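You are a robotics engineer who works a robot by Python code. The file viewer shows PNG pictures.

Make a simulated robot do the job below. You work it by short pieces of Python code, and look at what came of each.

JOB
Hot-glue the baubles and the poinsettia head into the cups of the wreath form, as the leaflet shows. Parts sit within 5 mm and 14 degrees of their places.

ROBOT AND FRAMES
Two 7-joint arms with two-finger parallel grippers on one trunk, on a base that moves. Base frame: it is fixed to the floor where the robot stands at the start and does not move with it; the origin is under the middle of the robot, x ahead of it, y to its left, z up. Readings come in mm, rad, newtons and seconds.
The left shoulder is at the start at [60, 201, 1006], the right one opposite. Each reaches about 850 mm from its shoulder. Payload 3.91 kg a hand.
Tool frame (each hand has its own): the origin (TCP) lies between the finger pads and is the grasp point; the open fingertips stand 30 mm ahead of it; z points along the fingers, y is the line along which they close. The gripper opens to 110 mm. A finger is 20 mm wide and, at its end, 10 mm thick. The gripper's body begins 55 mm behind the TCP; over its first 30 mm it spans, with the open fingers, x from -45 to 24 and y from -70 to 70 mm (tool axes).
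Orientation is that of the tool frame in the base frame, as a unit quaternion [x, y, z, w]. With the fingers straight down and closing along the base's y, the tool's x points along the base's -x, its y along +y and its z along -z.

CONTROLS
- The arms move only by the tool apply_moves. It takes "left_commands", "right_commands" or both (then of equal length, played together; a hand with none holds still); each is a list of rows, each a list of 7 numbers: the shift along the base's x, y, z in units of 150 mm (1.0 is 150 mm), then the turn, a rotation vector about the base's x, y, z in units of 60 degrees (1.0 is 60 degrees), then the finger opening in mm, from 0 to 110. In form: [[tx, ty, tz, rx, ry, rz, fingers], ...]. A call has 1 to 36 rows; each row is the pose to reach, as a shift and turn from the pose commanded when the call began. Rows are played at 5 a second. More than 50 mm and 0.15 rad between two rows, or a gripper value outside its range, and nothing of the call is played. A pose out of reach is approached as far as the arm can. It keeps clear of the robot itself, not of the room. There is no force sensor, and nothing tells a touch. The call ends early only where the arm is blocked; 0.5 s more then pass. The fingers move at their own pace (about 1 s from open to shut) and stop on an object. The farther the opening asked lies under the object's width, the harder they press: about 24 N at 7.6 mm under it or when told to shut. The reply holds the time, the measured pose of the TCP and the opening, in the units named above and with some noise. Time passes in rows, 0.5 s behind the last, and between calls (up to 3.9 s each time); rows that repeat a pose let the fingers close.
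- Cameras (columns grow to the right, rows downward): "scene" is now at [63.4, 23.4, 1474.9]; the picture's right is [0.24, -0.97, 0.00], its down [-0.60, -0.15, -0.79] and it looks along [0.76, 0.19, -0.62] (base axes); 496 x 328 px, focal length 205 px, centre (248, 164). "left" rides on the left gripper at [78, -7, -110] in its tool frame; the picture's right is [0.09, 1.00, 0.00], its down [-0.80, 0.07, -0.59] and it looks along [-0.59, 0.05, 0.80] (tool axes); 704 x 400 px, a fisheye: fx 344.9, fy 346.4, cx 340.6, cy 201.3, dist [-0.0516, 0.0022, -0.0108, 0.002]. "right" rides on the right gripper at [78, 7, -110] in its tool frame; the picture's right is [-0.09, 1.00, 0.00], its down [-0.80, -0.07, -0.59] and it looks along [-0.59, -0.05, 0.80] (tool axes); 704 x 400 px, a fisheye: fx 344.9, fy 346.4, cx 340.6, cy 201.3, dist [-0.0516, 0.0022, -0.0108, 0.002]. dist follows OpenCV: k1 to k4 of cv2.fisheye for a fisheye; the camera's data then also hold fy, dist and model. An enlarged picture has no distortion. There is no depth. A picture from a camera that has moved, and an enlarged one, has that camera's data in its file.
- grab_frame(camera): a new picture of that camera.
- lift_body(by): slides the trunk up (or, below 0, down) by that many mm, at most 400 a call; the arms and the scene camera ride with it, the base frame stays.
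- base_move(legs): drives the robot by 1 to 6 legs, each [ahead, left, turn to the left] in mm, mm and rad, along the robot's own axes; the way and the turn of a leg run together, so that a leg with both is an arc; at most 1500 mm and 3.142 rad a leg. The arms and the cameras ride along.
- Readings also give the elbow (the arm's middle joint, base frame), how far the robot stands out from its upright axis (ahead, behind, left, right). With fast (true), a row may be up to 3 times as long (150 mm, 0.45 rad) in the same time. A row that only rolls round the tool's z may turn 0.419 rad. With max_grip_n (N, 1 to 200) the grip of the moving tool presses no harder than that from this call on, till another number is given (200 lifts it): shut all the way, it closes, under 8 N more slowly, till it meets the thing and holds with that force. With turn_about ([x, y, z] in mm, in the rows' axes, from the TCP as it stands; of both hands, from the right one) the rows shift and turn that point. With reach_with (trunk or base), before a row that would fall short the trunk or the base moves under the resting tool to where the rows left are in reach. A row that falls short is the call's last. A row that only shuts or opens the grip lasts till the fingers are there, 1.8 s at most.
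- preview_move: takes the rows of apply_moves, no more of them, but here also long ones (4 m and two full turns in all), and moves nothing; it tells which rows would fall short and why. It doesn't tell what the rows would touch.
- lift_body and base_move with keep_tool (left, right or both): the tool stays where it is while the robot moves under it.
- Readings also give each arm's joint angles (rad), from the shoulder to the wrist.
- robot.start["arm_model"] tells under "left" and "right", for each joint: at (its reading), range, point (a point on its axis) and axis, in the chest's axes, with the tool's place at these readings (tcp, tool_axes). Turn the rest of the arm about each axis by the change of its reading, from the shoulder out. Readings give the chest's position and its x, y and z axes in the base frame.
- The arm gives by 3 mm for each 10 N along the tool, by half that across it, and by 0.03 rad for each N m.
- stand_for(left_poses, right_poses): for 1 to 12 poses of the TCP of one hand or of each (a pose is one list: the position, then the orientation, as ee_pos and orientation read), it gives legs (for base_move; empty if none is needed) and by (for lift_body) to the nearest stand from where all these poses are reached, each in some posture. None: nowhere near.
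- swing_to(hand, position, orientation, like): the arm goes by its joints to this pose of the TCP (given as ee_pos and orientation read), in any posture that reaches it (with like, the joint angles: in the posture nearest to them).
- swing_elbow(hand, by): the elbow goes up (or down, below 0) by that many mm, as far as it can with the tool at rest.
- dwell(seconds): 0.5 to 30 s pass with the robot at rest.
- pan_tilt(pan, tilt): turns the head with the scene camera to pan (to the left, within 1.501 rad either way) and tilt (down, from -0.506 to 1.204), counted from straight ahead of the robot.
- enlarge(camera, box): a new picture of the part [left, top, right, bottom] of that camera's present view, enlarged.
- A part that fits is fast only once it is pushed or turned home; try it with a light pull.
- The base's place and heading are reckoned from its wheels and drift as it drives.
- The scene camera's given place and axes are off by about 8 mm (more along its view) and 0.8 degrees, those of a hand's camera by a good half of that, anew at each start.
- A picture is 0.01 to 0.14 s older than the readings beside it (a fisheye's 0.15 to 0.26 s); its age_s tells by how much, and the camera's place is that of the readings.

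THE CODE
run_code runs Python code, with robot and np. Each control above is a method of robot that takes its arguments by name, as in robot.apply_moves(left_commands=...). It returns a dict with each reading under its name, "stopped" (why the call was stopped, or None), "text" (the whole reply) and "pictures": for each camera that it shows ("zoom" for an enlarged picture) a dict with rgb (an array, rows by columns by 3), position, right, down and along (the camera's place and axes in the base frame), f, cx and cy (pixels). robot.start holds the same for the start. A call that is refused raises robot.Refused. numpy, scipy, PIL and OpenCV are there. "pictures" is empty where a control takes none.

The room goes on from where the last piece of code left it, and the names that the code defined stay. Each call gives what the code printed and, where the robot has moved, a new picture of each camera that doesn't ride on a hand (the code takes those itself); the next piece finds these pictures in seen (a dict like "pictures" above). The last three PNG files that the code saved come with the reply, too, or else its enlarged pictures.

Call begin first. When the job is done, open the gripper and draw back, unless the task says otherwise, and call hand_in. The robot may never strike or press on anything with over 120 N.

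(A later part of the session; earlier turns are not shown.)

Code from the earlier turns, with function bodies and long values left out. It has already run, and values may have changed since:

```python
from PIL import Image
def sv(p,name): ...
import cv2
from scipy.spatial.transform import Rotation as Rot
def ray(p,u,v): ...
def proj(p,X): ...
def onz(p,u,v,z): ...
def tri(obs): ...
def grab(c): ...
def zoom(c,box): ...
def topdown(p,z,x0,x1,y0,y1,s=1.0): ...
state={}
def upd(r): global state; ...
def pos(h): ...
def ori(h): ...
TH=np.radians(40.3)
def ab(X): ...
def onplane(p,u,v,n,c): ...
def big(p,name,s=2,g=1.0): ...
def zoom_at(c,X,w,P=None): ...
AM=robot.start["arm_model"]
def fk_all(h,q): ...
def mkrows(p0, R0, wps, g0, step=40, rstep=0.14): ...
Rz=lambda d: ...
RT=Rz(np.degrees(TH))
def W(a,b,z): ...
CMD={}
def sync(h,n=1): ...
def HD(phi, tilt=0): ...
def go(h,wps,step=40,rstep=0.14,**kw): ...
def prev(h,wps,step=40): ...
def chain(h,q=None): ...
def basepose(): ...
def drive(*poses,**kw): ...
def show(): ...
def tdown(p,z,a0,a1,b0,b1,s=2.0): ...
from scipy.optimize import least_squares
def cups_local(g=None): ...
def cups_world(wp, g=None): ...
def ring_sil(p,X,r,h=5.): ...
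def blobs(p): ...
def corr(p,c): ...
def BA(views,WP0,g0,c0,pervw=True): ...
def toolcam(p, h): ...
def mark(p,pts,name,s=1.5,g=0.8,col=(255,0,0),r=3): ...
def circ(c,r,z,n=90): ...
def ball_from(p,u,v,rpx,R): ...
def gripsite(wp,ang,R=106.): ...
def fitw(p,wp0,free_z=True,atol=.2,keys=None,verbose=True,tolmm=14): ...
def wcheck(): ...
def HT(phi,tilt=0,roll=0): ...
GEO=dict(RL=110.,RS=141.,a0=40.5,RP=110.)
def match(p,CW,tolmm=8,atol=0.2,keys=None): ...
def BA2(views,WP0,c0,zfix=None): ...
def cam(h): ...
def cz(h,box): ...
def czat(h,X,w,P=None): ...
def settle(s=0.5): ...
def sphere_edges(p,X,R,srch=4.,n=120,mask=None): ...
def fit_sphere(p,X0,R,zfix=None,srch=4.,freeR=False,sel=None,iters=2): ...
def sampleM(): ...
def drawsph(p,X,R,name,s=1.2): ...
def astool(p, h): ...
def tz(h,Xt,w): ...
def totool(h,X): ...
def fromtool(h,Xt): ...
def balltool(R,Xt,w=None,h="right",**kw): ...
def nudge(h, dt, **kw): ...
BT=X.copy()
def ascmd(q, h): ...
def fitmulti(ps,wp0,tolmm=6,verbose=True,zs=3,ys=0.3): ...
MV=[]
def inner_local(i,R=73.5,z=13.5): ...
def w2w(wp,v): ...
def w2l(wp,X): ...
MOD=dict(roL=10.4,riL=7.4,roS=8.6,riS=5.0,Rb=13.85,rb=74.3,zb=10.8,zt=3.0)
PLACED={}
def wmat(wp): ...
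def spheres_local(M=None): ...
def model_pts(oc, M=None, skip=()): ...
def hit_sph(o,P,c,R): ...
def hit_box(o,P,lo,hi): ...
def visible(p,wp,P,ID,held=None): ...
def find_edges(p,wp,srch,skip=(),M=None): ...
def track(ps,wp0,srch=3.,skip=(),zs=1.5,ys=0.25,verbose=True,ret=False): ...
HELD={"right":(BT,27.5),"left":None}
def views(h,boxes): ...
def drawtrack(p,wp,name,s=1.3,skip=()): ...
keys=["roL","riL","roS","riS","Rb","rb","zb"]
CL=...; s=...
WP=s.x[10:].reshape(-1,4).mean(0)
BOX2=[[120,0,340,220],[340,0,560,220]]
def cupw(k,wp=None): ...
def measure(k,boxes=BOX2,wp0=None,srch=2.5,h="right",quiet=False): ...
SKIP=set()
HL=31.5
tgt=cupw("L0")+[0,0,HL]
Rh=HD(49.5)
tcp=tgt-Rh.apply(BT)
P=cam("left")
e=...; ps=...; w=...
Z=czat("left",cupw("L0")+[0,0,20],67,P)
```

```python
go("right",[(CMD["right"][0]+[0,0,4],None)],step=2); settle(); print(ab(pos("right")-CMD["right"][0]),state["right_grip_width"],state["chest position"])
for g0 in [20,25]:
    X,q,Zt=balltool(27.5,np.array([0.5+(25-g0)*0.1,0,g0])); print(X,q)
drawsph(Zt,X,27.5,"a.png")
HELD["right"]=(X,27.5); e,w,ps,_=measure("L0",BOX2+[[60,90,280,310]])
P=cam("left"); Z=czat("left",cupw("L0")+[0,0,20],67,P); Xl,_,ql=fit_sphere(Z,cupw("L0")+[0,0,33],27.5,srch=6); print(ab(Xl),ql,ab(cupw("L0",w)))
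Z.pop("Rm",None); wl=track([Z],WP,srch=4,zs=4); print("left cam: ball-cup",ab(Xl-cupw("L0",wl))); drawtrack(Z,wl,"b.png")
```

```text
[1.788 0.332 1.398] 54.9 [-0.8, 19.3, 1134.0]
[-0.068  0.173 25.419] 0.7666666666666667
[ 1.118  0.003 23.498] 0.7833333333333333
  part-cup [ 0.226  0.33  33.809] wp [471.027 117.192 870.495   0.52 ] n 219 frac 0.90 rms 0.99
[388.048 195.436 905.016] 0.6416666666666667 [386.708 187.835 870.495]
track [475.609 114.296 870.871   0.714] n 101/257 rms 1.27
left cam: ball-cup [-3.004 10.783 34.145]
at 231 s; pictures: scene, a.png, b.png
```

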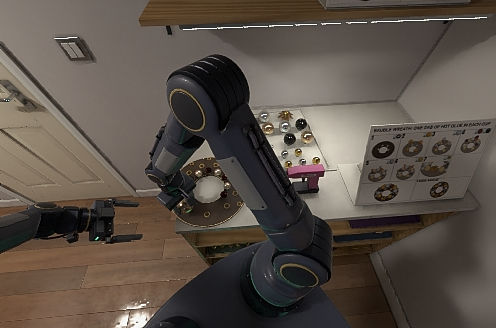

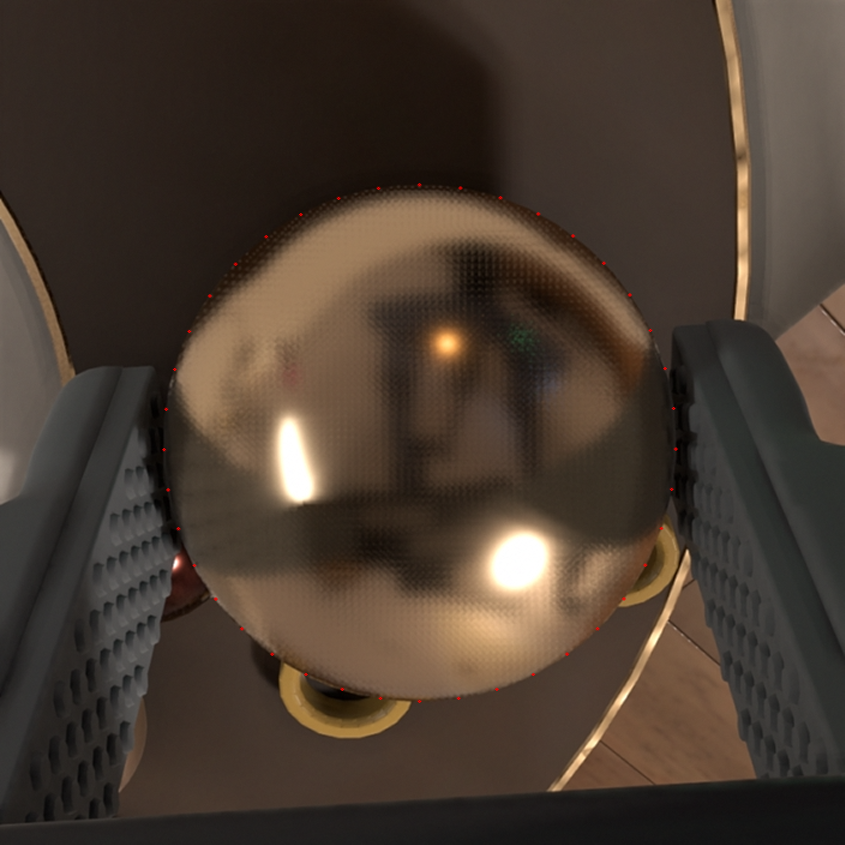

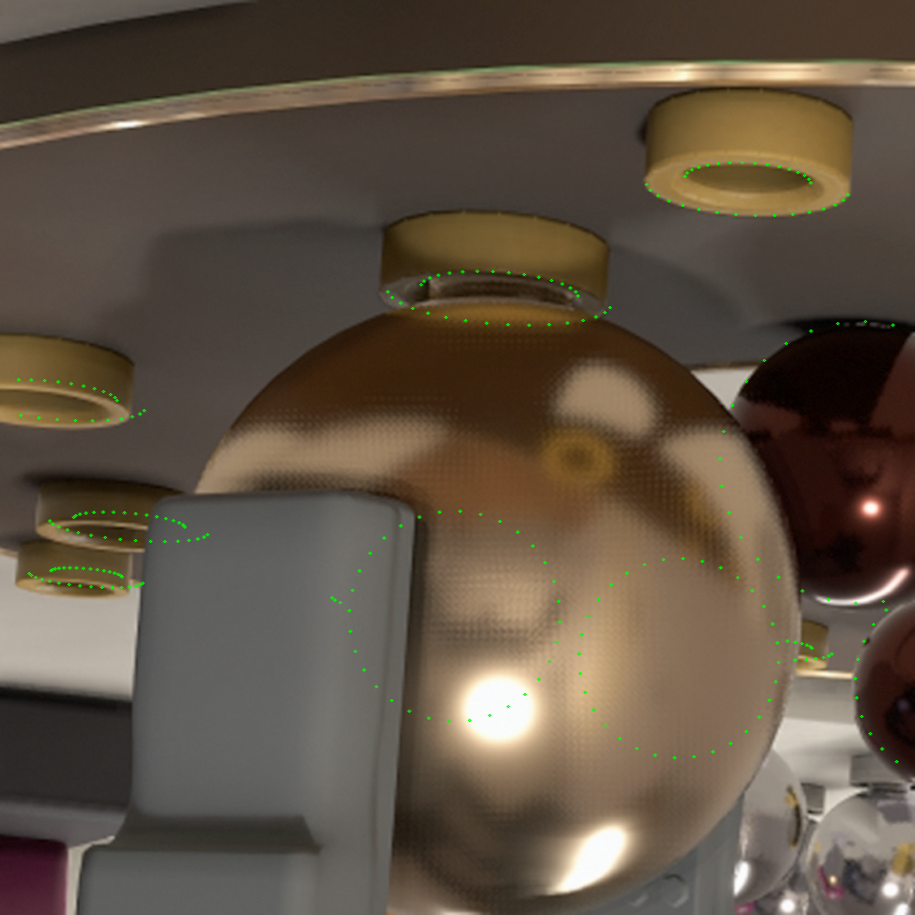

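```python
strips=[]
def side():
    Z=czat("left",cupw("L0")+[0,0,20],67,P); return Z["rgb"][100:520,200:560][::-1,::-1]
for i in range(6):
    go("right",[(CMD["right"][0]+[0,0,2],None)]); settle(); print(CMD["right"][0][2].round(1),ab(pos("right")-CMD["right"][0]),state["right_grip_width"],state["chest position"][2]); strips.append(side())
Image.fromarray(np.vstack([np.hstack(strips[:3]),np.hstack(strips[3:])])).save("a.png")
```

```text
929.8 [ 1.076 -0.506 -0.002] 54.9 1134.0
931.8 [-0.849  0.47   0.998] 54.9 1134.0
933.8 [0.942 0.263 1.298] 54.9 1134.0
935.8 [0.355 0.498 0.998] 54.9 1134.0
937.8 [ 0.36  -0.423  0.398] 54.9 1134.0
939.8 [ 1.206 -0.354 -0.702] 54.9 1134.0
at 238 s; pictures: scene, a.png
```

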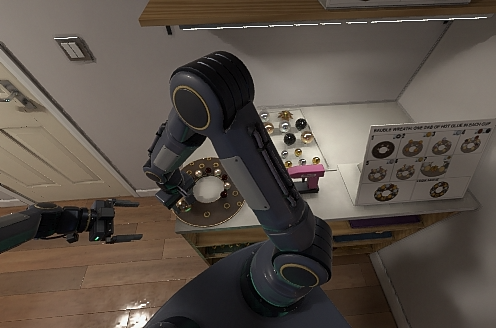

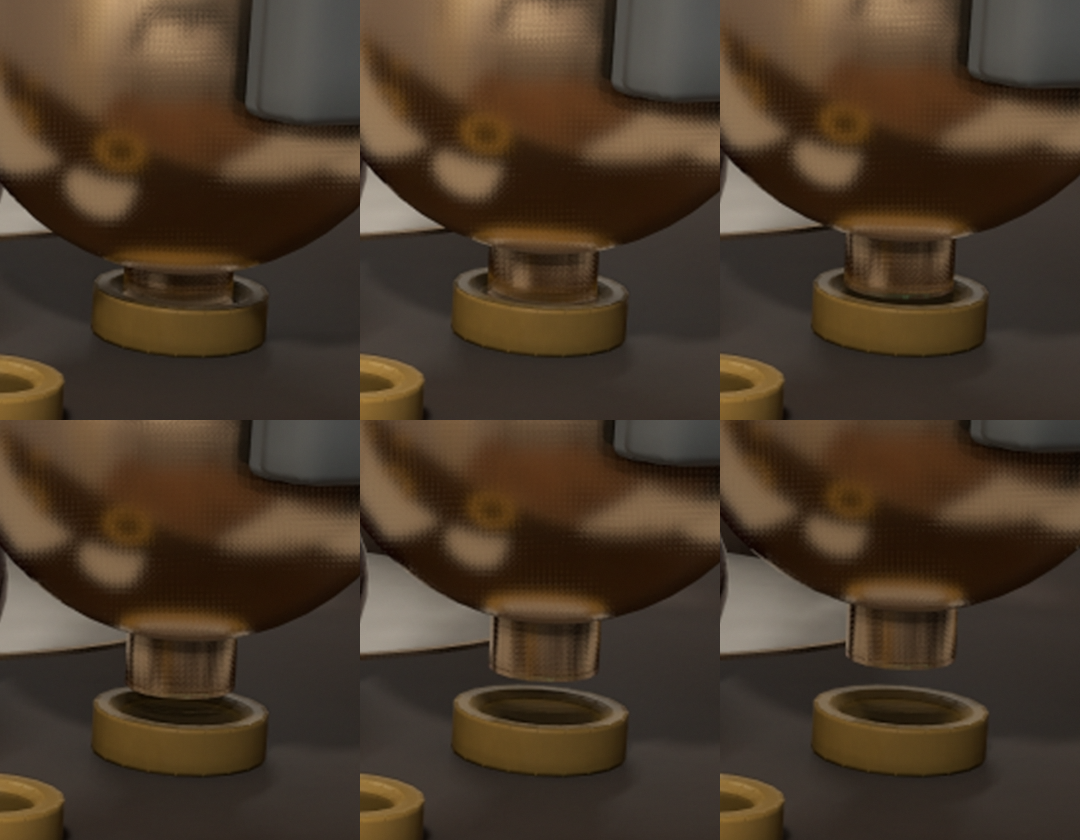

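```python
strips=[]
X,q,Zt=balltool(27.5,np.array([1,0,23.5])); print(X,q)
for i in range(9):
    go("right",[(CMD["right"][0]+[0,0,-1.5],None)]); e,w,ps,_=measure("L0",quiet=True); print(CMD["right"][0][2].round(1),ab(pos("right")-CMD["right"][0]),ab(e),w[2].round(1),state["chest position"][2]); strips.append(side())
Image.fromarray(np.vstack([np.hstack(strips[:3]),np.hstack(strips[3:6]),np.hstack(strips[6:])])).save("a.png")
```

```text
[ 1.155 -0.044 23.531] 0.8083333333333333
938.3 [-0.419  1.286  0.898] [ 0.193 -0.007 45.622] 869.2 1134.0
936.8 [-0.802 -0.093 -0.602] [-0.022  0.197 44.482] 868.8 1132.3
935.3 [-0.273  0.376 -0.102] [-0.169  0.421 42.276] 869.5 1132.3
933.8 [0.614 0.804 0.398] [-0.094  0.286 41.085] 869.2 1132.3
932.3 [1.101 0.915 0.498] [ 0.598  0.263 38.93 ] 869.9 1132.3
930.8 [ 0.566 -0.336  0.198] [ 0.437  0.293 37.686] 869.6 1132.3
929.3 [0.115 0.833 1.898] [-0.252  0.265 36.917] 868.9 1132.3
927.8 [0.232 1.127 0.498] [ 0.227  0.22  35.951] 868.4 1132.3
926.3 [0.45  1.074 1.598] [-0.283  0.298 34.226] 868.6 1132.4
at 242 s; pictures: scene, a.png
```

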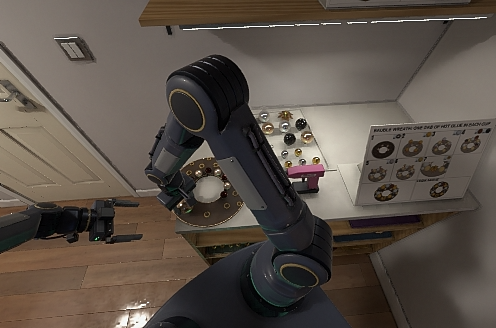

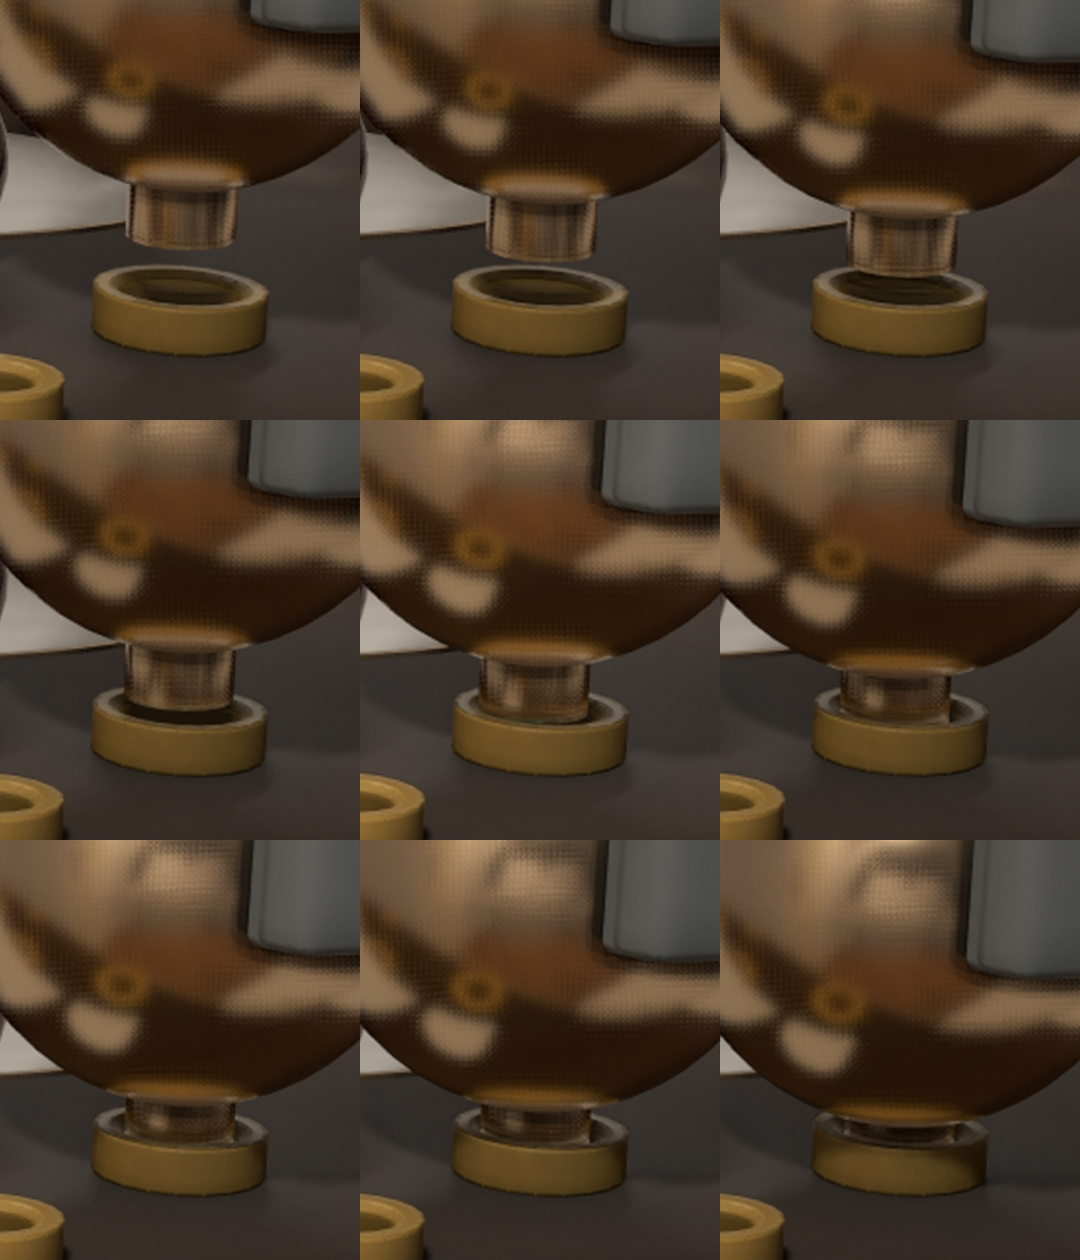

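```python
go("right",[(CMD["right"][0]+[0,0,15],None)],step=5); go("right",[(CMD["right"][0]+[0,0,70],None)],step=25)
for i,(ps,w) in enumerate(MV):
    out=[]
    for p in ps[:2]:
        for z0 in (25,29):
            X,_,q=fit_sphere(p["toolcam"] if "toolcam" in p else astool(p,"right"),np.array([0.5-(z0-25)*0.55,0,z0]),27.5,freeR=True); out.append((X.round(1),round(q,2)))
    print(i,out)
print(balltool(27.5,np.array([1,0,23.5]))[:2])
```

```text
0 [(array([-0.9, -0.8, 27.2]), 0.38), (array([ 0.5, -0.1, 24.9]), 0.37), (array([ 0.4, -0.1, 25. ]), 0.41), (array([ 0.5, -0.1, 25. ]), 0.42)]
1 [(array([-1.2, -0.9, 31.7]), 0.36), (array([ 0.3,  0.1, 28.2]), 0.4), (array([-1.1,  0.3, 31.1]), 0.4), (array([ 0.2,  0. , 29. ]), 0.43)]
2 [(array([ 0.3, -0.3, 29.3]), 0.37), (array([ 0.4, -0.1, 28.9]), 0.38), (array([ 0.6, -0.1, 28.5]), 0.43), (array([ 0.6, -0.1, 28.5]), 0.43)]
3 [(array([ 0.3, -0.2, 29.2]), 0.46), (array([ 0.3, -0.2, 29.1]), 0.46), (array([ 0.4, -0.1, 28.8]), 0.53), (array([ 0.4, -0.1, 28.9]), 0.52)]
4 [(array([ 0.8,  0.1, 28.3]), 0.4), (array([ 0.6, -0.1, 28.7]), 0.4), (array([ 0.5, -0.1, 28.8]), 0.49), (array([ 0.6, -0.1, 28.7]), 0.49)]
5 [(array([ 0.2, -0.1, 29.1]), 0.42), (array([ 0.2, -0.1, 29.1]), 0.42), (array([ 0.2, -0.3, 28.7]), 0.47), (array([ 0.2, -0.3, 28.7]), 0.47)]
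6 [(array([ 0.2,  0. , 28.8]), 0.41), (array([-2.3, -1. , 32.6]), 0.37), (array([ 0.2, -0.4, 28.8]), 0.43), (array([ 0.2, -0.2, 28.9]), 0.46)]
7 [(array([ 0.5,  0.1, 28.5]), 0.43), (array([ 0.5,  0.1, 28.5]), 0.43), (array([-0.4, -0.6, 31.3]), 0.4), (array([ 0.1, -0.4, 29.2]), 0.41)]
(array([ 0.974, -0.098, 23.566]), 0.9583333333333334)
at 245 s; pictures: scene, 509_zoom.png
```

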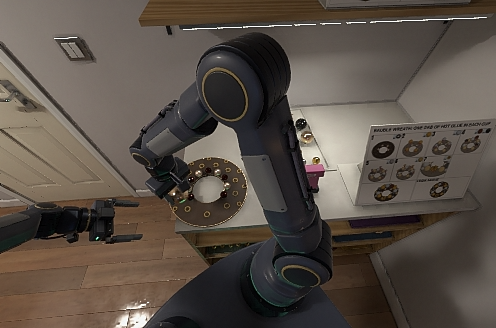

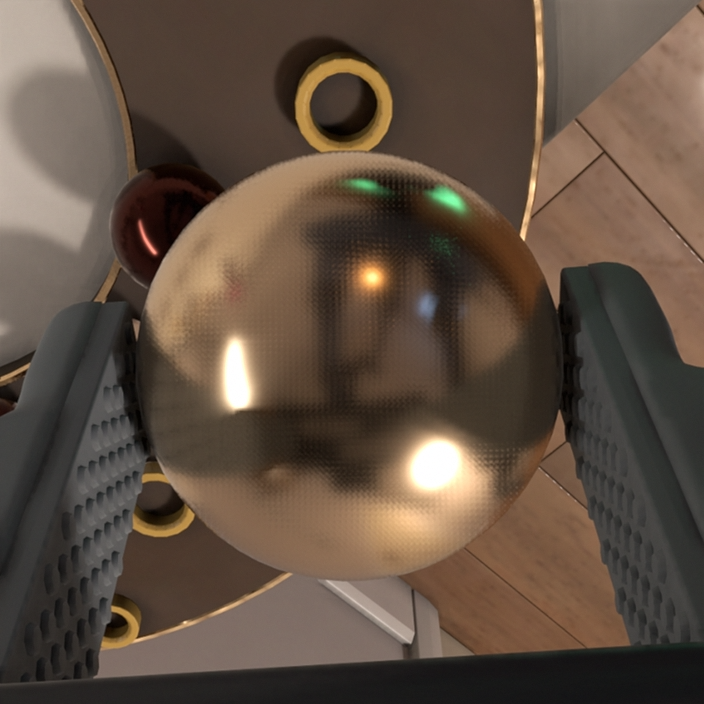

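```python
HL=33.2
X,q,_=balltool(27.5,np.array([1,0,23.5])); HELD["right"]=(X,27.5); e,w,ps,_=measure("L0")
go("right",[(CMD["right"][0]-e+[0,0,HL+10],None)],step=25); e,w,ps,_=measure("L0")
go("right",[(CMD["right"][0]-e+[0,0,HL+7],None),(CMD["right"][0]-e+[0,0,HL-0.3],None,None,2)]); e,w,ps,_=measure("L0"); s1=side()
go("right",[(None,None,63,3)]); s2=side(); print(state["right_grip_width"])
HELD["right"]=None
go("right",[(CMD["right"][0]+[0,0,30],None,None,2),(CMD["right"][0]+[0,0,100],None)]); s3=side()
Image.fromarray(np.hstack([s1,s2,s3])).save("a.png")
ps=views("right",BOX2); PLACED["L0"]=(CL["L0"]+[0,0,HL],-27.5); w=track(ps,WP)
Z=views("right",[[260,0,420,160]])[0]; X,_,q=fit_sphere(Z,cupw("L0",w)+[0,0,HL],27.5); print(w2l(w,X)-CL["L0"],q); drawsph(Z,X,27.5,"b.png"); del PLACED["L0"]
```

```text
part-cup [ -0.263  -0.197 117.513] wp [471.711 117.762 870.226   0.544] n 410 frac 0.92 rms 1.08
  part-cup [ 0.711 -0.463 43.123] wp [471.022 118.261 870.303   0.56 ] n 95 frac 0.94 rms 1.08
  part-cup [-0.551 -0.362 34.47 ] wp [471.504 118.541 868.733   0.507] n 73 frac 0.91 rms 0.94
62.5
track [472.487 118.866 870.379   0.647] n 526/565 rms 0.99
[-0.151  0.728 31.393] 0.6333333333333333
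at 250 s; pictures: scene, a.png, b.png
```

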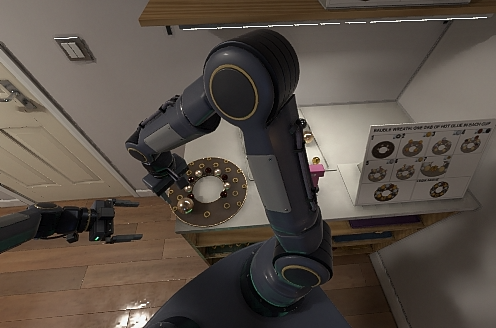

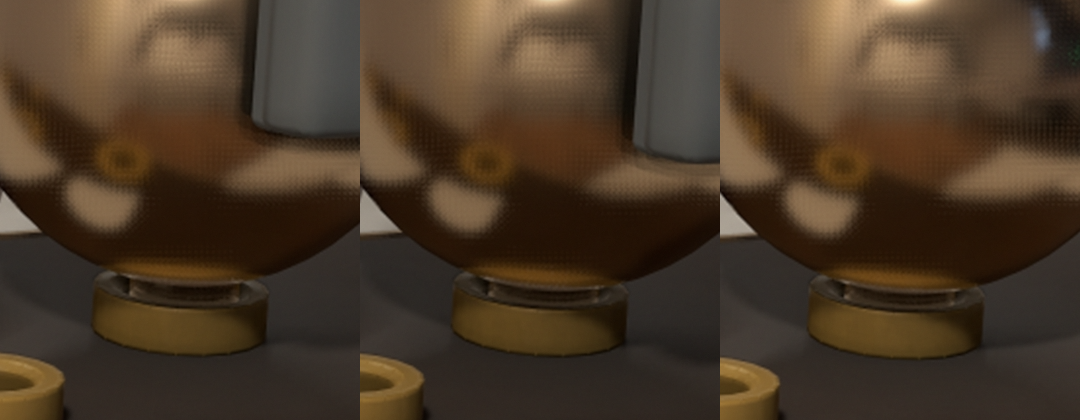

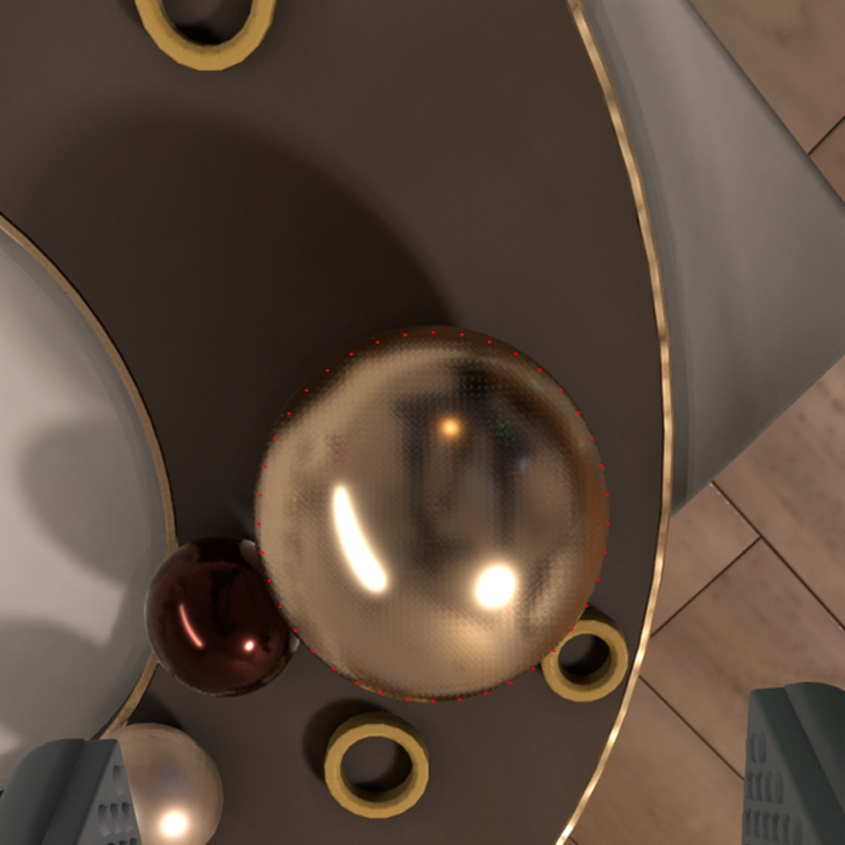

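```python
def RM(x,z):
    z=np.array(z,float); z/=np.linalg.norm(z); x=np.array(x,float); x=x-z*(x@z); x/=np.linalg.norm(x); return RT*Rot.from_matrix(np.array([x,np.cross(z,x),z]).T)
def ik(h,P,R,base,cz_,q0,n=60):
    # base=(a,b,heading)
    Rb=Rz(np.degrees(TH)+base[2]); c=W(base[0],base[1],cz_); Pl=Rb.inv().apply(np.array(P)-c); Rl=(Rb.inv()*R).as_matrix(); rg=np.array(AM[h]["range"]); q0=np.clip(q0,rg[:,0]+.02,rg[:,1]-.02)
    def f(q):
        t,Rt,_,_=fk_all(h,q); return np.r_[(t-Pl),200*Rot.from_matrix(Rt@Rl.T).as_rotvec(),0.5*(q-q0)]
    s=least_squares(f,q0,bounds=(rg[:,0]+.01,rg[:,1]-.01),max_nfev=n); t,Rt,pts,_=fk_all(h,s.x)
    return s.x,np.linalg.norm(s.fun[:6]),[ab(Rb.apply(p)+c).round() for p in (pts[1],pts[3],pts[5])]
tg=np.radians(10); RG=RM([0,0,1],[np.cos(tg),0,-np.sin(tg)])
rng=np.random.default_rng(1)
def sols(h,P,R,base,cz_,N=25):
    rg=np.array(AM[h]["range"]); out=[]
    for i in range(N):
        q,e,pts=ik(h,P,R,base,cz_,rng.uniform(rg[:,0],rg[:,1])*0.8,30)
        if e<1.5: out.append((round(float(np.min(np.minimum(q-rg[:,0],rg[:,1]-q))),2),q.round(2),pts[1]))
    return sorted(out,key=lambda o:-o[0])
for base,cz_ in [((-80,-150,0),1000),((-120,-300,0),1000),((-50,-100,-20),1130)]:
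    print(base,cz_)
    for o in sols("left",W(430,-262,925),RG,base,cz_)[:5]: print("  ",o)
print("glue")
Rg=RM([0,1,0],[1,0,-0.25])
for o in sols("left",W(470,80,1000),Rg,(10,15,30),1133)[:8]: print("  ",o)
```

```text
(-80, -150, 0) 1000
   (0.81, array([-1.15,  1.14, -0.38,  1.81, -2.05,  1.  , -0.38]), array([ 105., -163., 1230.]))
   (0.72, array([-1.47,  1.34, -0.81,  1.81, -1.92,  0.64, -0.17]), array([  12., -231., 1184.]))
   (0.69, array([-1.49,  1.37, -0.85,  1.81, -1.91,  0.6 , -0.14]), array([   4., -237., 1176.]))
   (0.62, array([-0.75,  1.09,  0.12,  1.81, -2.24,  1.33, -0.62]), array([ 199.,  -87., 1217.]))
   (0.61, array([-0.73,  1.09,  0.15,  1.81, -2.25,  1.35, -0.63]), array([ 203.,  -83., 1215.]))
(-120, -300, 0) 1000
   (0.54, array([ 0.08,  1.03,  0.63,  2.06,  0.38, -1.46,  2.24]), array([ 228.,  -18., 1155.]))
   (0.53, array([-1.37,  1.53, -1.19,  2.06,  0.34, -0.66, -2.3 ]), array([   7., -405., 1128.]))
   (0.51, array([ 0.16,  1.09,  0.73,  2.06,  0.34, -1.49,  2.15]), array([ 234.,   -2., 1133.]))
   (0.49, array([ 0.22,  1.14,  0.81,  2.06,  0.3 , -1.52,  2.07]), array([ 239.,   12., 1110.]))
   (0.44, array([-0.28,  0.9 ,  0.2 ,  2.06,  0.5 , -1.31,  2.56]), array([ 193.,  -96., 1223.]))
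(-50, -100, -20) 1130
   (0.65, array([-0.85,  1.41, -0.24,  1.81, -1.97,  1.33, -0.17]), array([ 206., -211., 1268.]))
   (0.64, array([-0.89,  1.42, -0.28,  1.81, -1.95,  1.29, -0.15]), array([ 195., -216., 1267.]))
   (0.61, array([-0.78,  1.39, -0.17,  1.81, -2.02,  1.4 , -0.2 ]), array([ 228., -200., 1266.]))
   (0.6, array([-1.01,  1.46, -0.41,  1.81, -1.87,  1.15, -0.1 ]), array([ 153., -233., 1262.]))
   (0.58, array([-1.04,  1.48, -0.44,  1.81, -1.85,  1.13, -0.09]), array([ 145., -236., 1260.]))
glue
   (0.65, array([-1.02,  1.16, -0.18,  2.01,  0.46, -1.11, -1.73]), array([ 202.,  125., 1351.]))
   (0.65, array([-1.04,  1.16, -0.2 ,  2.01,  0.46, -1.1 , -1.71]), array([ 200.,  119., 1351.]))
   (0.65, array([-1.17,  1.2 , -0.34,  2.01,  0.47, -1.04, -1.57]), array([ 182.,   80., 1349.]))
   (0.65, array([-1.26,  1.23, -0.43,  2.01,  0.47, -0.99, -1.47]), array([ 169.,   55., 1344.]))
   (0.65, array([-0.71,  1.16,  0.15,  2.01,  0.41, -1.23, -2.03]), array([ 235.,  211., 1331.]))
   (0.65, array([-1.49,  1.37, -0.69,  2.01,  0.43, -0.87, -1.15]), array([ 127.,  -18., 1309.]))
   (0.17, array([-1.41,  1.32, -0.61,  2.01, -2.69,  0.91,  1.87]), array([ 142.,    7., 1324.]))
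   (0.06, array([ 0.18,  1.94,  1.19,  2.01, -0.11, -1.46,  2.95]), array([ 223.,  384., 1000.]))
at 250 s; pictures: none, as the robot has not moved
```

```python
def rob(x,y,z):
    a,b,hd=basepose(); v=Rz(hd).apply([x,y,0]); return W(a+v[0],b+v[1],z)
go("left",[(W(250,420,1050),HD(-50,25)),(rob(260,260,1180),HD(30))])
go("right",[(W(380,120,1150),HD(30)),(rob(260,-220,1220),HD(30))])
drive((-130,15,0),(-130,-380,0)); upd(robot.lift_body(by=-100)); sync("left"); sync("right"); show()
upd(robot.pan_tilt(pan=0.15,tilt=0.85))
for P_ in [W(300,-262,975),W(430,-262,925)]:
    for o in sols("left",P_,RG,basepose(),state["chest position"][2],40):
        if o[1][6]<-1.5 and o[1][5]<0: print(o)
    print()
```

```text
base [-128.829 -385.062    0.323]
left sh,el,wr,tcp [(-71, -184, 1033), (-173, -72, 1335), (130, -124, 1287), (130, -124, 1082)] q [-0.021, -0.304, 0.099, 2.08, -0.321, 1.415, 0.166] grip 107.9
right sh,el,wr,tcp [(-70, -587, 1033), (-139, -760, 1315), (129, -602, 1326), (129, -603, 1121)] q [-0.759, -0.286, -0.269, 1.988, -0.382, 1.607, 0.539] grip 62.5
base [-128.917 -384.856    0.323] chest z 1033.1 t 263.4
(0.09, array([-1.41,  1.31, -1.15,  2.56,  0.27, -1.06, -2.34]), array([ -18., -457., 1225.]))
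(0.09, array([ 1.77, -1.24,  2.04,  2.56,  0.3 , -1.09, -2.44]), array([  -8., -441., 1243.]))
(0.09, array([ 1.76, -1.26,  2.03,  2.56,  0.3 , -1.08, -2.42]), array([ -10., -444., 1240.]))
(0.08, array([-1.08,  0.89, -0.75,  2.56,  0.41, -1.26, -2.92]), array([  54., -328., 1313.]))
(0.08, array([-1.08,  0.89, -0.75,  2.56,  0.41, -1.26, -2.92]), array([  54., -328., 1313.]))
(0.02, array([ 1.68, -1.44,  1.92,  2.56,  0.21, -1.03, -2.17]), array([ -34., -482., 1188.]))
(0.01, array([ 1.67, -1.46,  1.92,  2.56,  0.2 , -1.02, -2.16]), array([ -36., -484., 1184.]))
(0.01, array([ 1.67, -1.46,  1.92,  2.56,  0.2 , -1.02, -2.16]), array([ -36., -484., 1184.]))
(0.01, array([ 1.67, -1.46,  1.92,  2.56,  0.2 , -1.02, -2.16]), array([ -36., -484., 1184.]))
(0.01, array([ 1.67, -1.46,  1.92,  2.56,  0.2 , -1.02, -2.16]), array([ -36., -484., 1184.]))
(0.01, array([ 1.67, -1.46,  1.92,  2.56,  0.2 , -1.02, -2.16]), array([ -36., -484., 1184.]))

(0.53, array([-1.1 ,  1.52, -1.16,  2.12,  0.23, -0.97, -2.26]), array([  83., -460., 1153.]))
(0.53, array([-1.09,  1.5 , -1.15,  2.12,  0.23, -0.98, -2.3 ]), array([  85., -455., 1160.]))
(0.24, array([-0.88,  1.18, -0.84,  2.12,  0.28, -1.08, -2.76]), array([ 128., -364., 1238.]))
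(0.07, array([-0.77,  1.08, -0.7 ,  2.12,  0.28, -1.13, -2.93]), array([ 144., -322., 1255.]))
(0.06, array([-1.23,  2.  , -1.47,  2.12,  0.08, -0.88, -1.59]), array([  34., -503., 1001.]))
(0.01, array([-1.23,  2.05, -1.5 ,  2.12,  0.06, -0.88, -1.52]), array([  30., -502.,  984.]))
(0.01, array([ 2.07, -1.46,  2.03,  2.12,  0.24, -0.99, -2.35]), array([  90., -447., 1171.]))
at 265 s; pictures: scene
```

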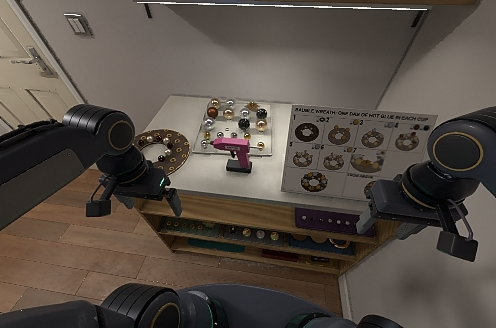

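```python
drive((-200,-385,0))
Pp=W(270,-262,1000)
ss=[o for o in sols("left",Pp,RG,basepose(),state["chest position"][2],60) if o[1][6]<-1.5 and o[1][5]<0 and o[1][0]<0]
for o in ss: print(o)
q,e,pts=ik("left",Pp,RG,basepose(),state["chest position"][2],np.array([-1.15,1.1,-0.9,2.4,0.3,-1.1,-2.6])); print(q,e,pts)
go("left",[(rob(330,200,1130),None,110)])
t0=state["time_s"]
r=upd(robot.swing_to(hand="left",position=[float(x) for x in Pp],orientation=[float(x) for x in RG.as_quat()],like=[float(x) for x in q])); print(r["text"]); print(state["time_s"]-t0)
CMD["left"]=[Pp,RG]; show()
P=cam("left"); big(P,"a.png",1.5)
```

```text
base [-206.034 -387.507   -0.193]
(0.22, array([-1.38,  1.3 , -1.32,  2.43,  0.07, -0.94, -2.26]), array([ -85., -456., 1226.]))
(0.22, array([-1.41,  1.46, -1.41,  2.43, -0.01, -0.94, -2.04]), array([ -94., -486., 1181.]))
(0.22, array([-1.43,  1.56, -1.46,  2.43, -0.07, -0.94, -1.91]), array([ -99., -500., 1150.]))
(0.22, array([-1.28,  1.04, -1.15,  2.43,  0.2 , -0.98, -2.62]), array([ -64., -391., 1287.]))
(0.22, array([-1.21,  0.93, -1.04,  2.43,  0.25, -1.01, -2.78]), array([ -52., -356., 1308.]))
(0.22, array([-1.44,  1.82, -1.59,  2.43, -0.19, -0.98, -1.56]), array([-104., -521., 1065.]))
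(0.22, array([-1.38,  1.31, -1.33,  2.43,  0.07, -0.94, -2.25]), array([ -86., -458., 1224.]))
(0.22, array([-1.24,  0.97, -1.08,  2.43,  0.24, -1.  , -2.73]), array([ -56., -368., 1302.]))
(0.22, array([-1.4 ,  1.42, -1.39,  2.43,  0.01, -0.94, -2.1 ]), array([ -92., -479., 1192.]))
(0.21, array([-1.44,  1.85, -1.6 ,  2.43, -0.21, -0.98, -1.53]), array([-104., -521., 1055.]))
(0.21, array([-1.2 ,  0.92, -1.03,  2.43,  0.26, -1.01, -2.79]), array([ -51., -353., 1310.]))
(0.19, array([-1.19,  0.9 , -1.02,  2.43,  0.26, -1.02, -2.81]), array([ -49., -347., 1312.]))
(0.01, array([-1.08,  0.78, -0.87,  2.43,  0.31, -1.07, -2.99]), array([ -34., -303., 1328.]))
(0.01, array([-1.08,  0.78, -0.87,  2.43,  0.31, -1.07, -2.99]), array([ -34., -303., 1328.]))
[-1.241  0.974 -1.087  2.431  0.233 -0.999 -2.715] 0.0007906419745535315 [array([-147., -187., 1031.]), array([ -57., -371., 1300.]), array([  68., -262., 1036.])]
time_s: 271.4
left_ee_pos: [375.9, -25.0, 1000.7]
left_orientation: [0.72, 0.263, 0.603, -0.222]
left_grip_width: 107.9
left_joint angles: [-1.281, 1.012, -1.108, 2.445, 0.241, -0.995, -2.672]
left_elbow: [201.6, -328.3, 1296.6]
right_ee_pos: [436.8, -423.7, 1119.6]
right_orientation: [-0.337, 0.941, -0.001, 0.001]
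right_grip_width: 62.5
right_joint angles: [-0.757, -0.288, -0.271, 1.99, -0.384, 1.606, 0.539]
right_elbow: [330.6, -716.0, 1313.8]
trunk travel left (down, up): [-477.0, 113.0]
robot x, y, heading: [93.5, -428.7, 0.7]
stands out: [503.0, 287.0, 291.0, 452.0]
chest position: [96.2, -424.6, 1031.8]
chest axes: [[0.7637, 0.6456, -0.0009], [-0.6456, 0.7637, 0.0009], [0.0013, -0.0001, 1.0]]
head pan, tilt: [0.15, 0.852]
4.0
left sh,el,wr,tcp [(-142, -185, 1032), (-60, -382, 1294), (66, -263, 1035), (268, -263, 1000)] q [-1.281, 1.012, -1.108, 2.445, 0.241, -0.995, -2.672] grip 107.9
right sh,el,wr,tcp [(-142, -588, 1031), (-212, -761, 1313), (57, -605, 1323), (57, -606, 1118)] q [-0.757, -0.288, -0.271, 1.99, -0.384, 1.606, 0.539] grip 62.5
base [-205.969 -387.431   -0.193] chest z 1031.8 t 271.4
at 271 s; pictures: scene, a.png
```

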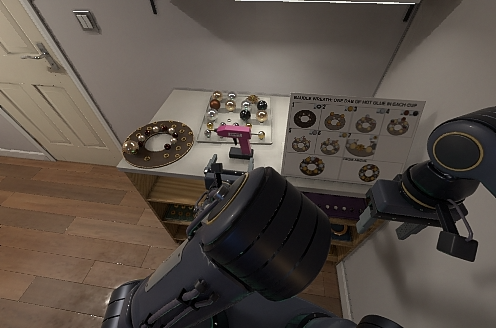

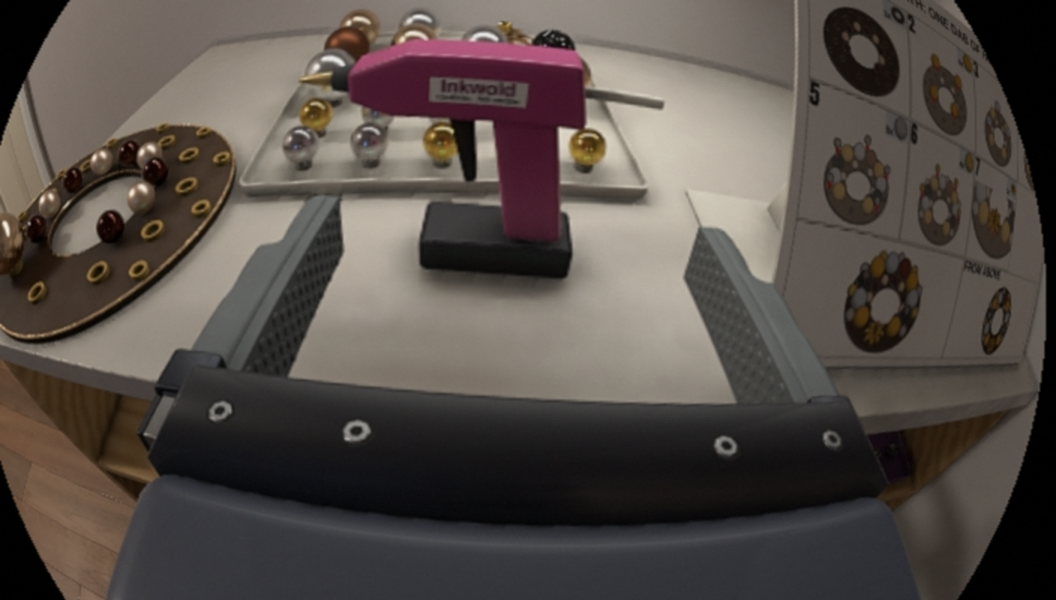

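```python
settle(); g1=czat("left",W(430,-240,935),260)
go("left",[(W(270,-262,925),None)]); settle(); g2=czat("left",W(430,-240,935),260); show()
go("left",[(W(290,-170,960),None)]); settle(); g3=czat("left",W(430,-240,935),260); show()
big(g1,"a.png",1.5,0.6); big(g2,"b.png",1.5,0.6); big(g3,"c.png",1.5,0.6)
```

```text
left sh,el,wr,tcp [(-141, -186, 1032), (6, -425, 1221), (66, -263, 960), (268, -264, 925)] q [-1.098, 1.285, -0.902, 2.412, 0.38, -1.23, -2.56] grip 107.9
right sh,el,wr,tcp [(-141, -589, 1032), (-211, -762, 1313), (58, -606, 1325), (58, -606, 1120)] q [-0.757, -0.288, -0.269, 1.986, -0.382, 1.609, 0.539] grip 62.5
base [-205.969 -387.431   -0.193] chest z 1032.3 t 273.2
left sh,el,wr,tcp [(-140, -186, 1033), (58, -357, 1246), (87, -172, 996), (289, -172, 960)] q [-0.864, 1.138, -1.169, 2.416, -0.059, -1.337, -2.487] grip 107.9
right sh,el,wr,tcp [(-141, -588, 1032), (-211, -762, 1314), (58, -606, 1326), (58, -606, 1121)] q [-0.757, -0.288, -0.271, 1.986, -0.382, 1.609, 0.539] grip 62.5
base [-205.969 -387.431   -0.193] chest z 1032.7 t 274.7
at 275 s; pictures: scene, a.png, b.png, c.png
```

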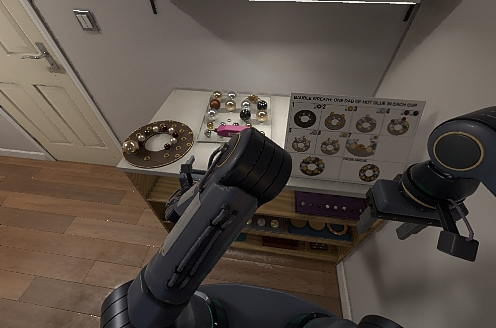

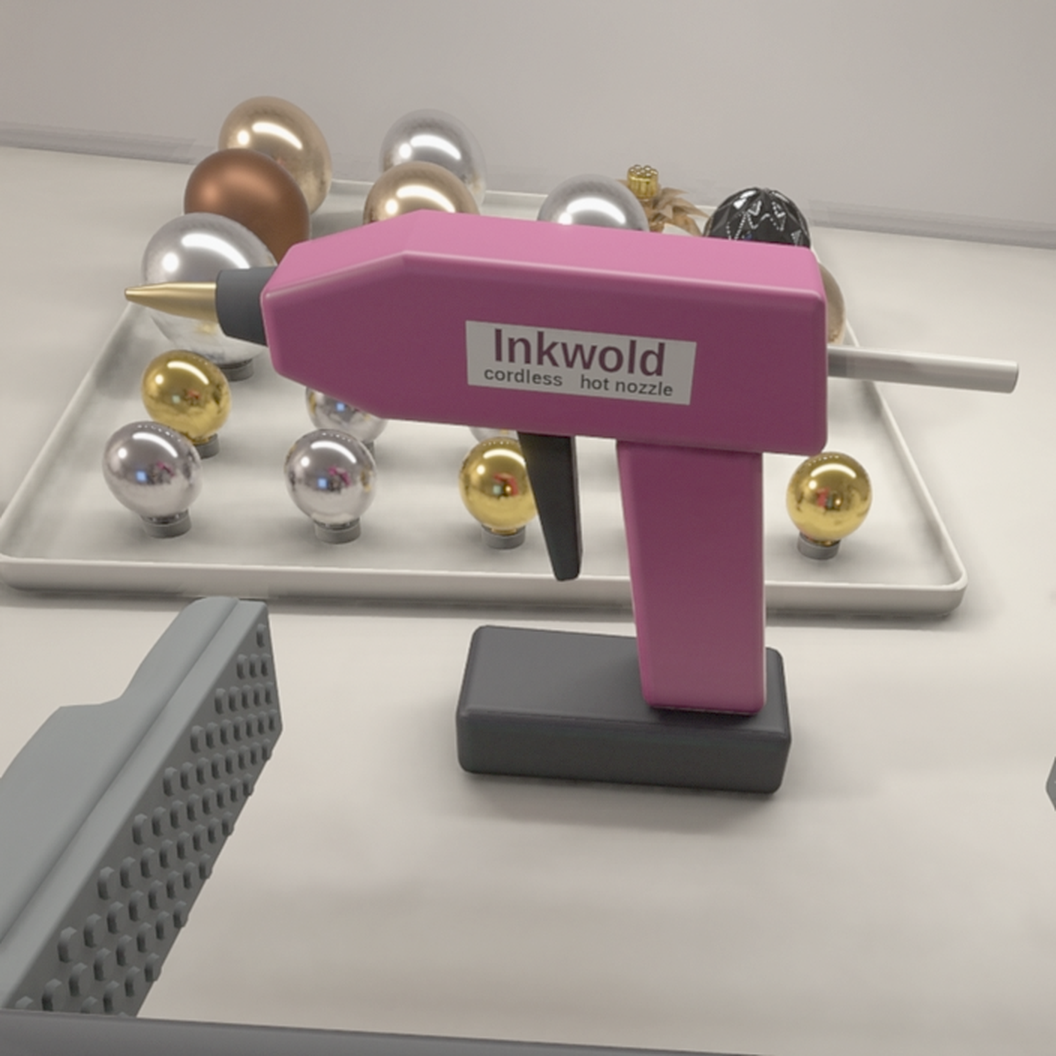

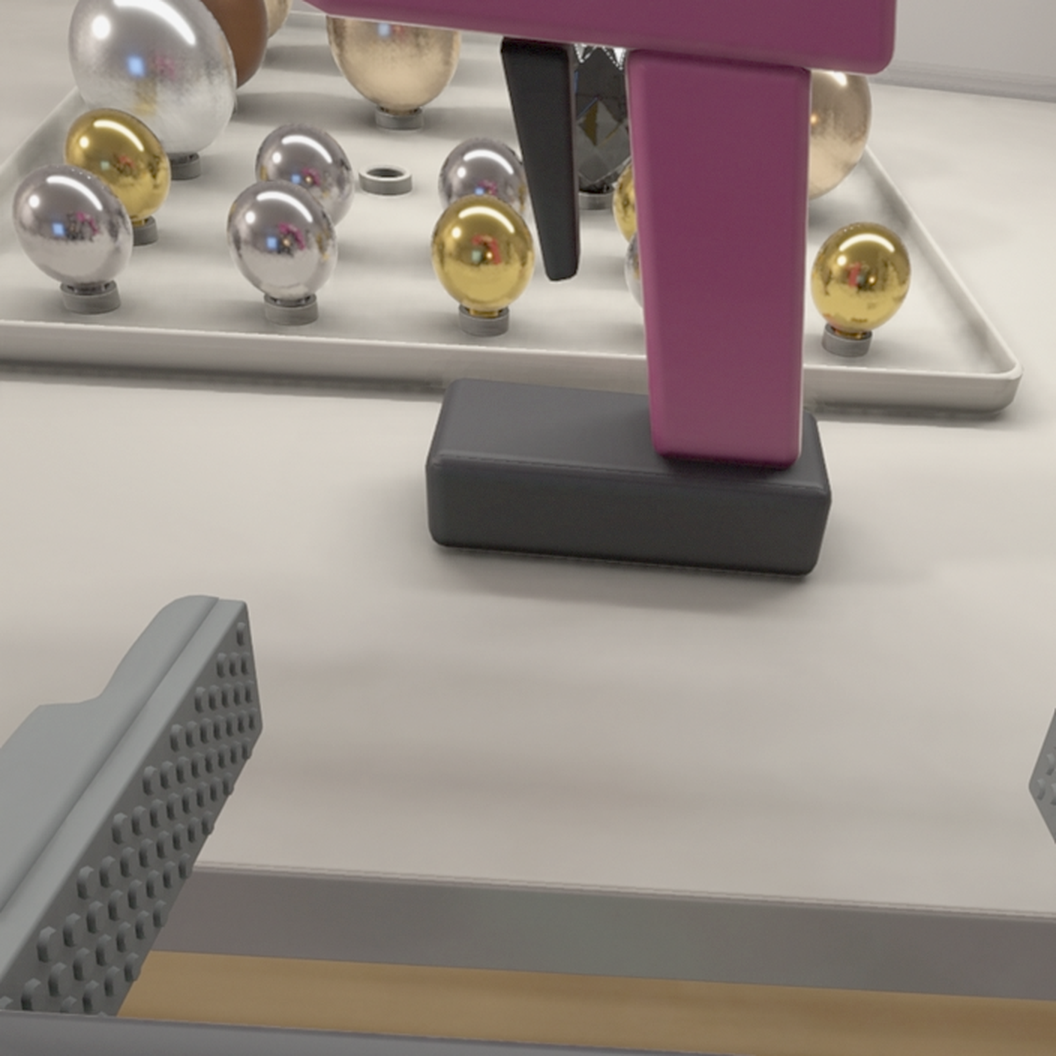

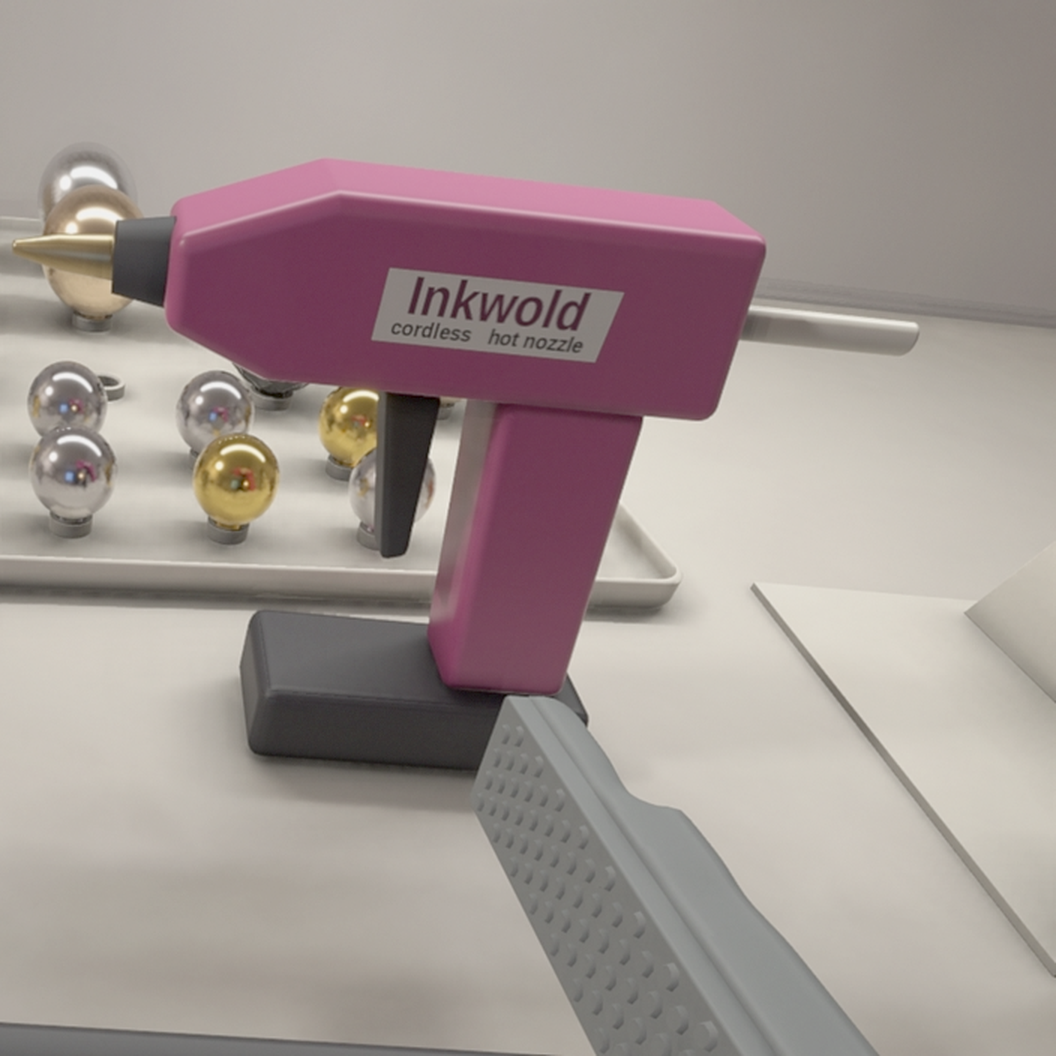

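```python
s_=lambda u,v:((u+.5)/1.5-.5,(v+.5)/1.5-.5)
GP={}
for k,o in dict(tip=[(g1,125,294),(g3,13,246)],labTL=[(g1,466,321),(g3,388,268)],labTR=[(g1,697,342),(g3,624,292)],labBL=[(g1,469,384),(g3,372,340)],labBR=[(g1,691,404),(g3,598,362)],stick=[(g1,1017,377),(g3,915,338)],trig=[(g1,568,579),(g2,563,279),(g3,396,556)],baseFL=[(g1,462,768),(g2,434,541),(g3,256,752)],baseFR=[(g1,779,792),(g2,812,573)]).items():
    X,e=tri([(p,*s_(u,v)) for p,u,v in o]); GP[k]=X; print(k,ab(X),e)
def sideview(p,a,b0,b1,z0,z1,s=4):
    B,Zz=np.meshgrid(np.arange(b1,b0,-1/s),np.arange(z1,z0,-1/s)); X=RT.apply(np.stack([np.full_like(B,a),B,Zz],-1).reshape(-1,3)).reshape(B.shape+(3,)); uv=proj(p,X).astype(np.float32)
    im=cv2.remap(((p["rgb"]/255.)**0.6*255).astype(np.uint8),uv[...,0],uv[...,1],cv2.INTER_CUBIC)
    for b in range(int(np.ceil(b0/10))*10,b1,10): x=int((b1-b)*s); cv2.line(im,(x,0),(x,im.shape[0]),(0,255,255),1) if b%20==0 else None; cv2.putText(im,str(b),(x,12),0,0.4,(0,0,255)) if b%20==0 else None
    for z in range(z0,z1,20): y=int((z1-z)*s); cv2.line(im,(0,y),(im.shape[1],y),(0,255,255),1); cv2.putText(im,str(z),(0,y),0,0.4,(0,0,255))
    return im
Image.fromarray(sideview(g1,ab(GP["tip"])[0],-360,-120,840,1020)).save("a.png")
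Image.fromarray(sideview(g2,ab(GP["tip"])[0]-8,-320,-200,860,980,7)).save("b.png")
```

```text
tip [ 436.29  -140.138  985.335] [0.101 0.101]
labTL [ 423.149 -217.721  992.123] [0.238 0.238]
labTR [ 423.219 -267.566  992.274] [0.254 0.254]
labBL [ 422.361 -218.007  978.596] [0.15 0.15]
labBR [ 422.065 -267.747  978.839] [0.196 0.196]
stick [ 436.904 -343.708  985.488] [0.316 0.316]
trig [ 431.949 -241.444  923.467] [0.524 0.561 0.273]
baseFL [ 415.248 -213.346  866.747] [0.45  0.437 0.107]
baseFR [ 414.793 -306.36   866.539] [0.01 0.01]
at 275 s; pictures: a.png, b.png
```

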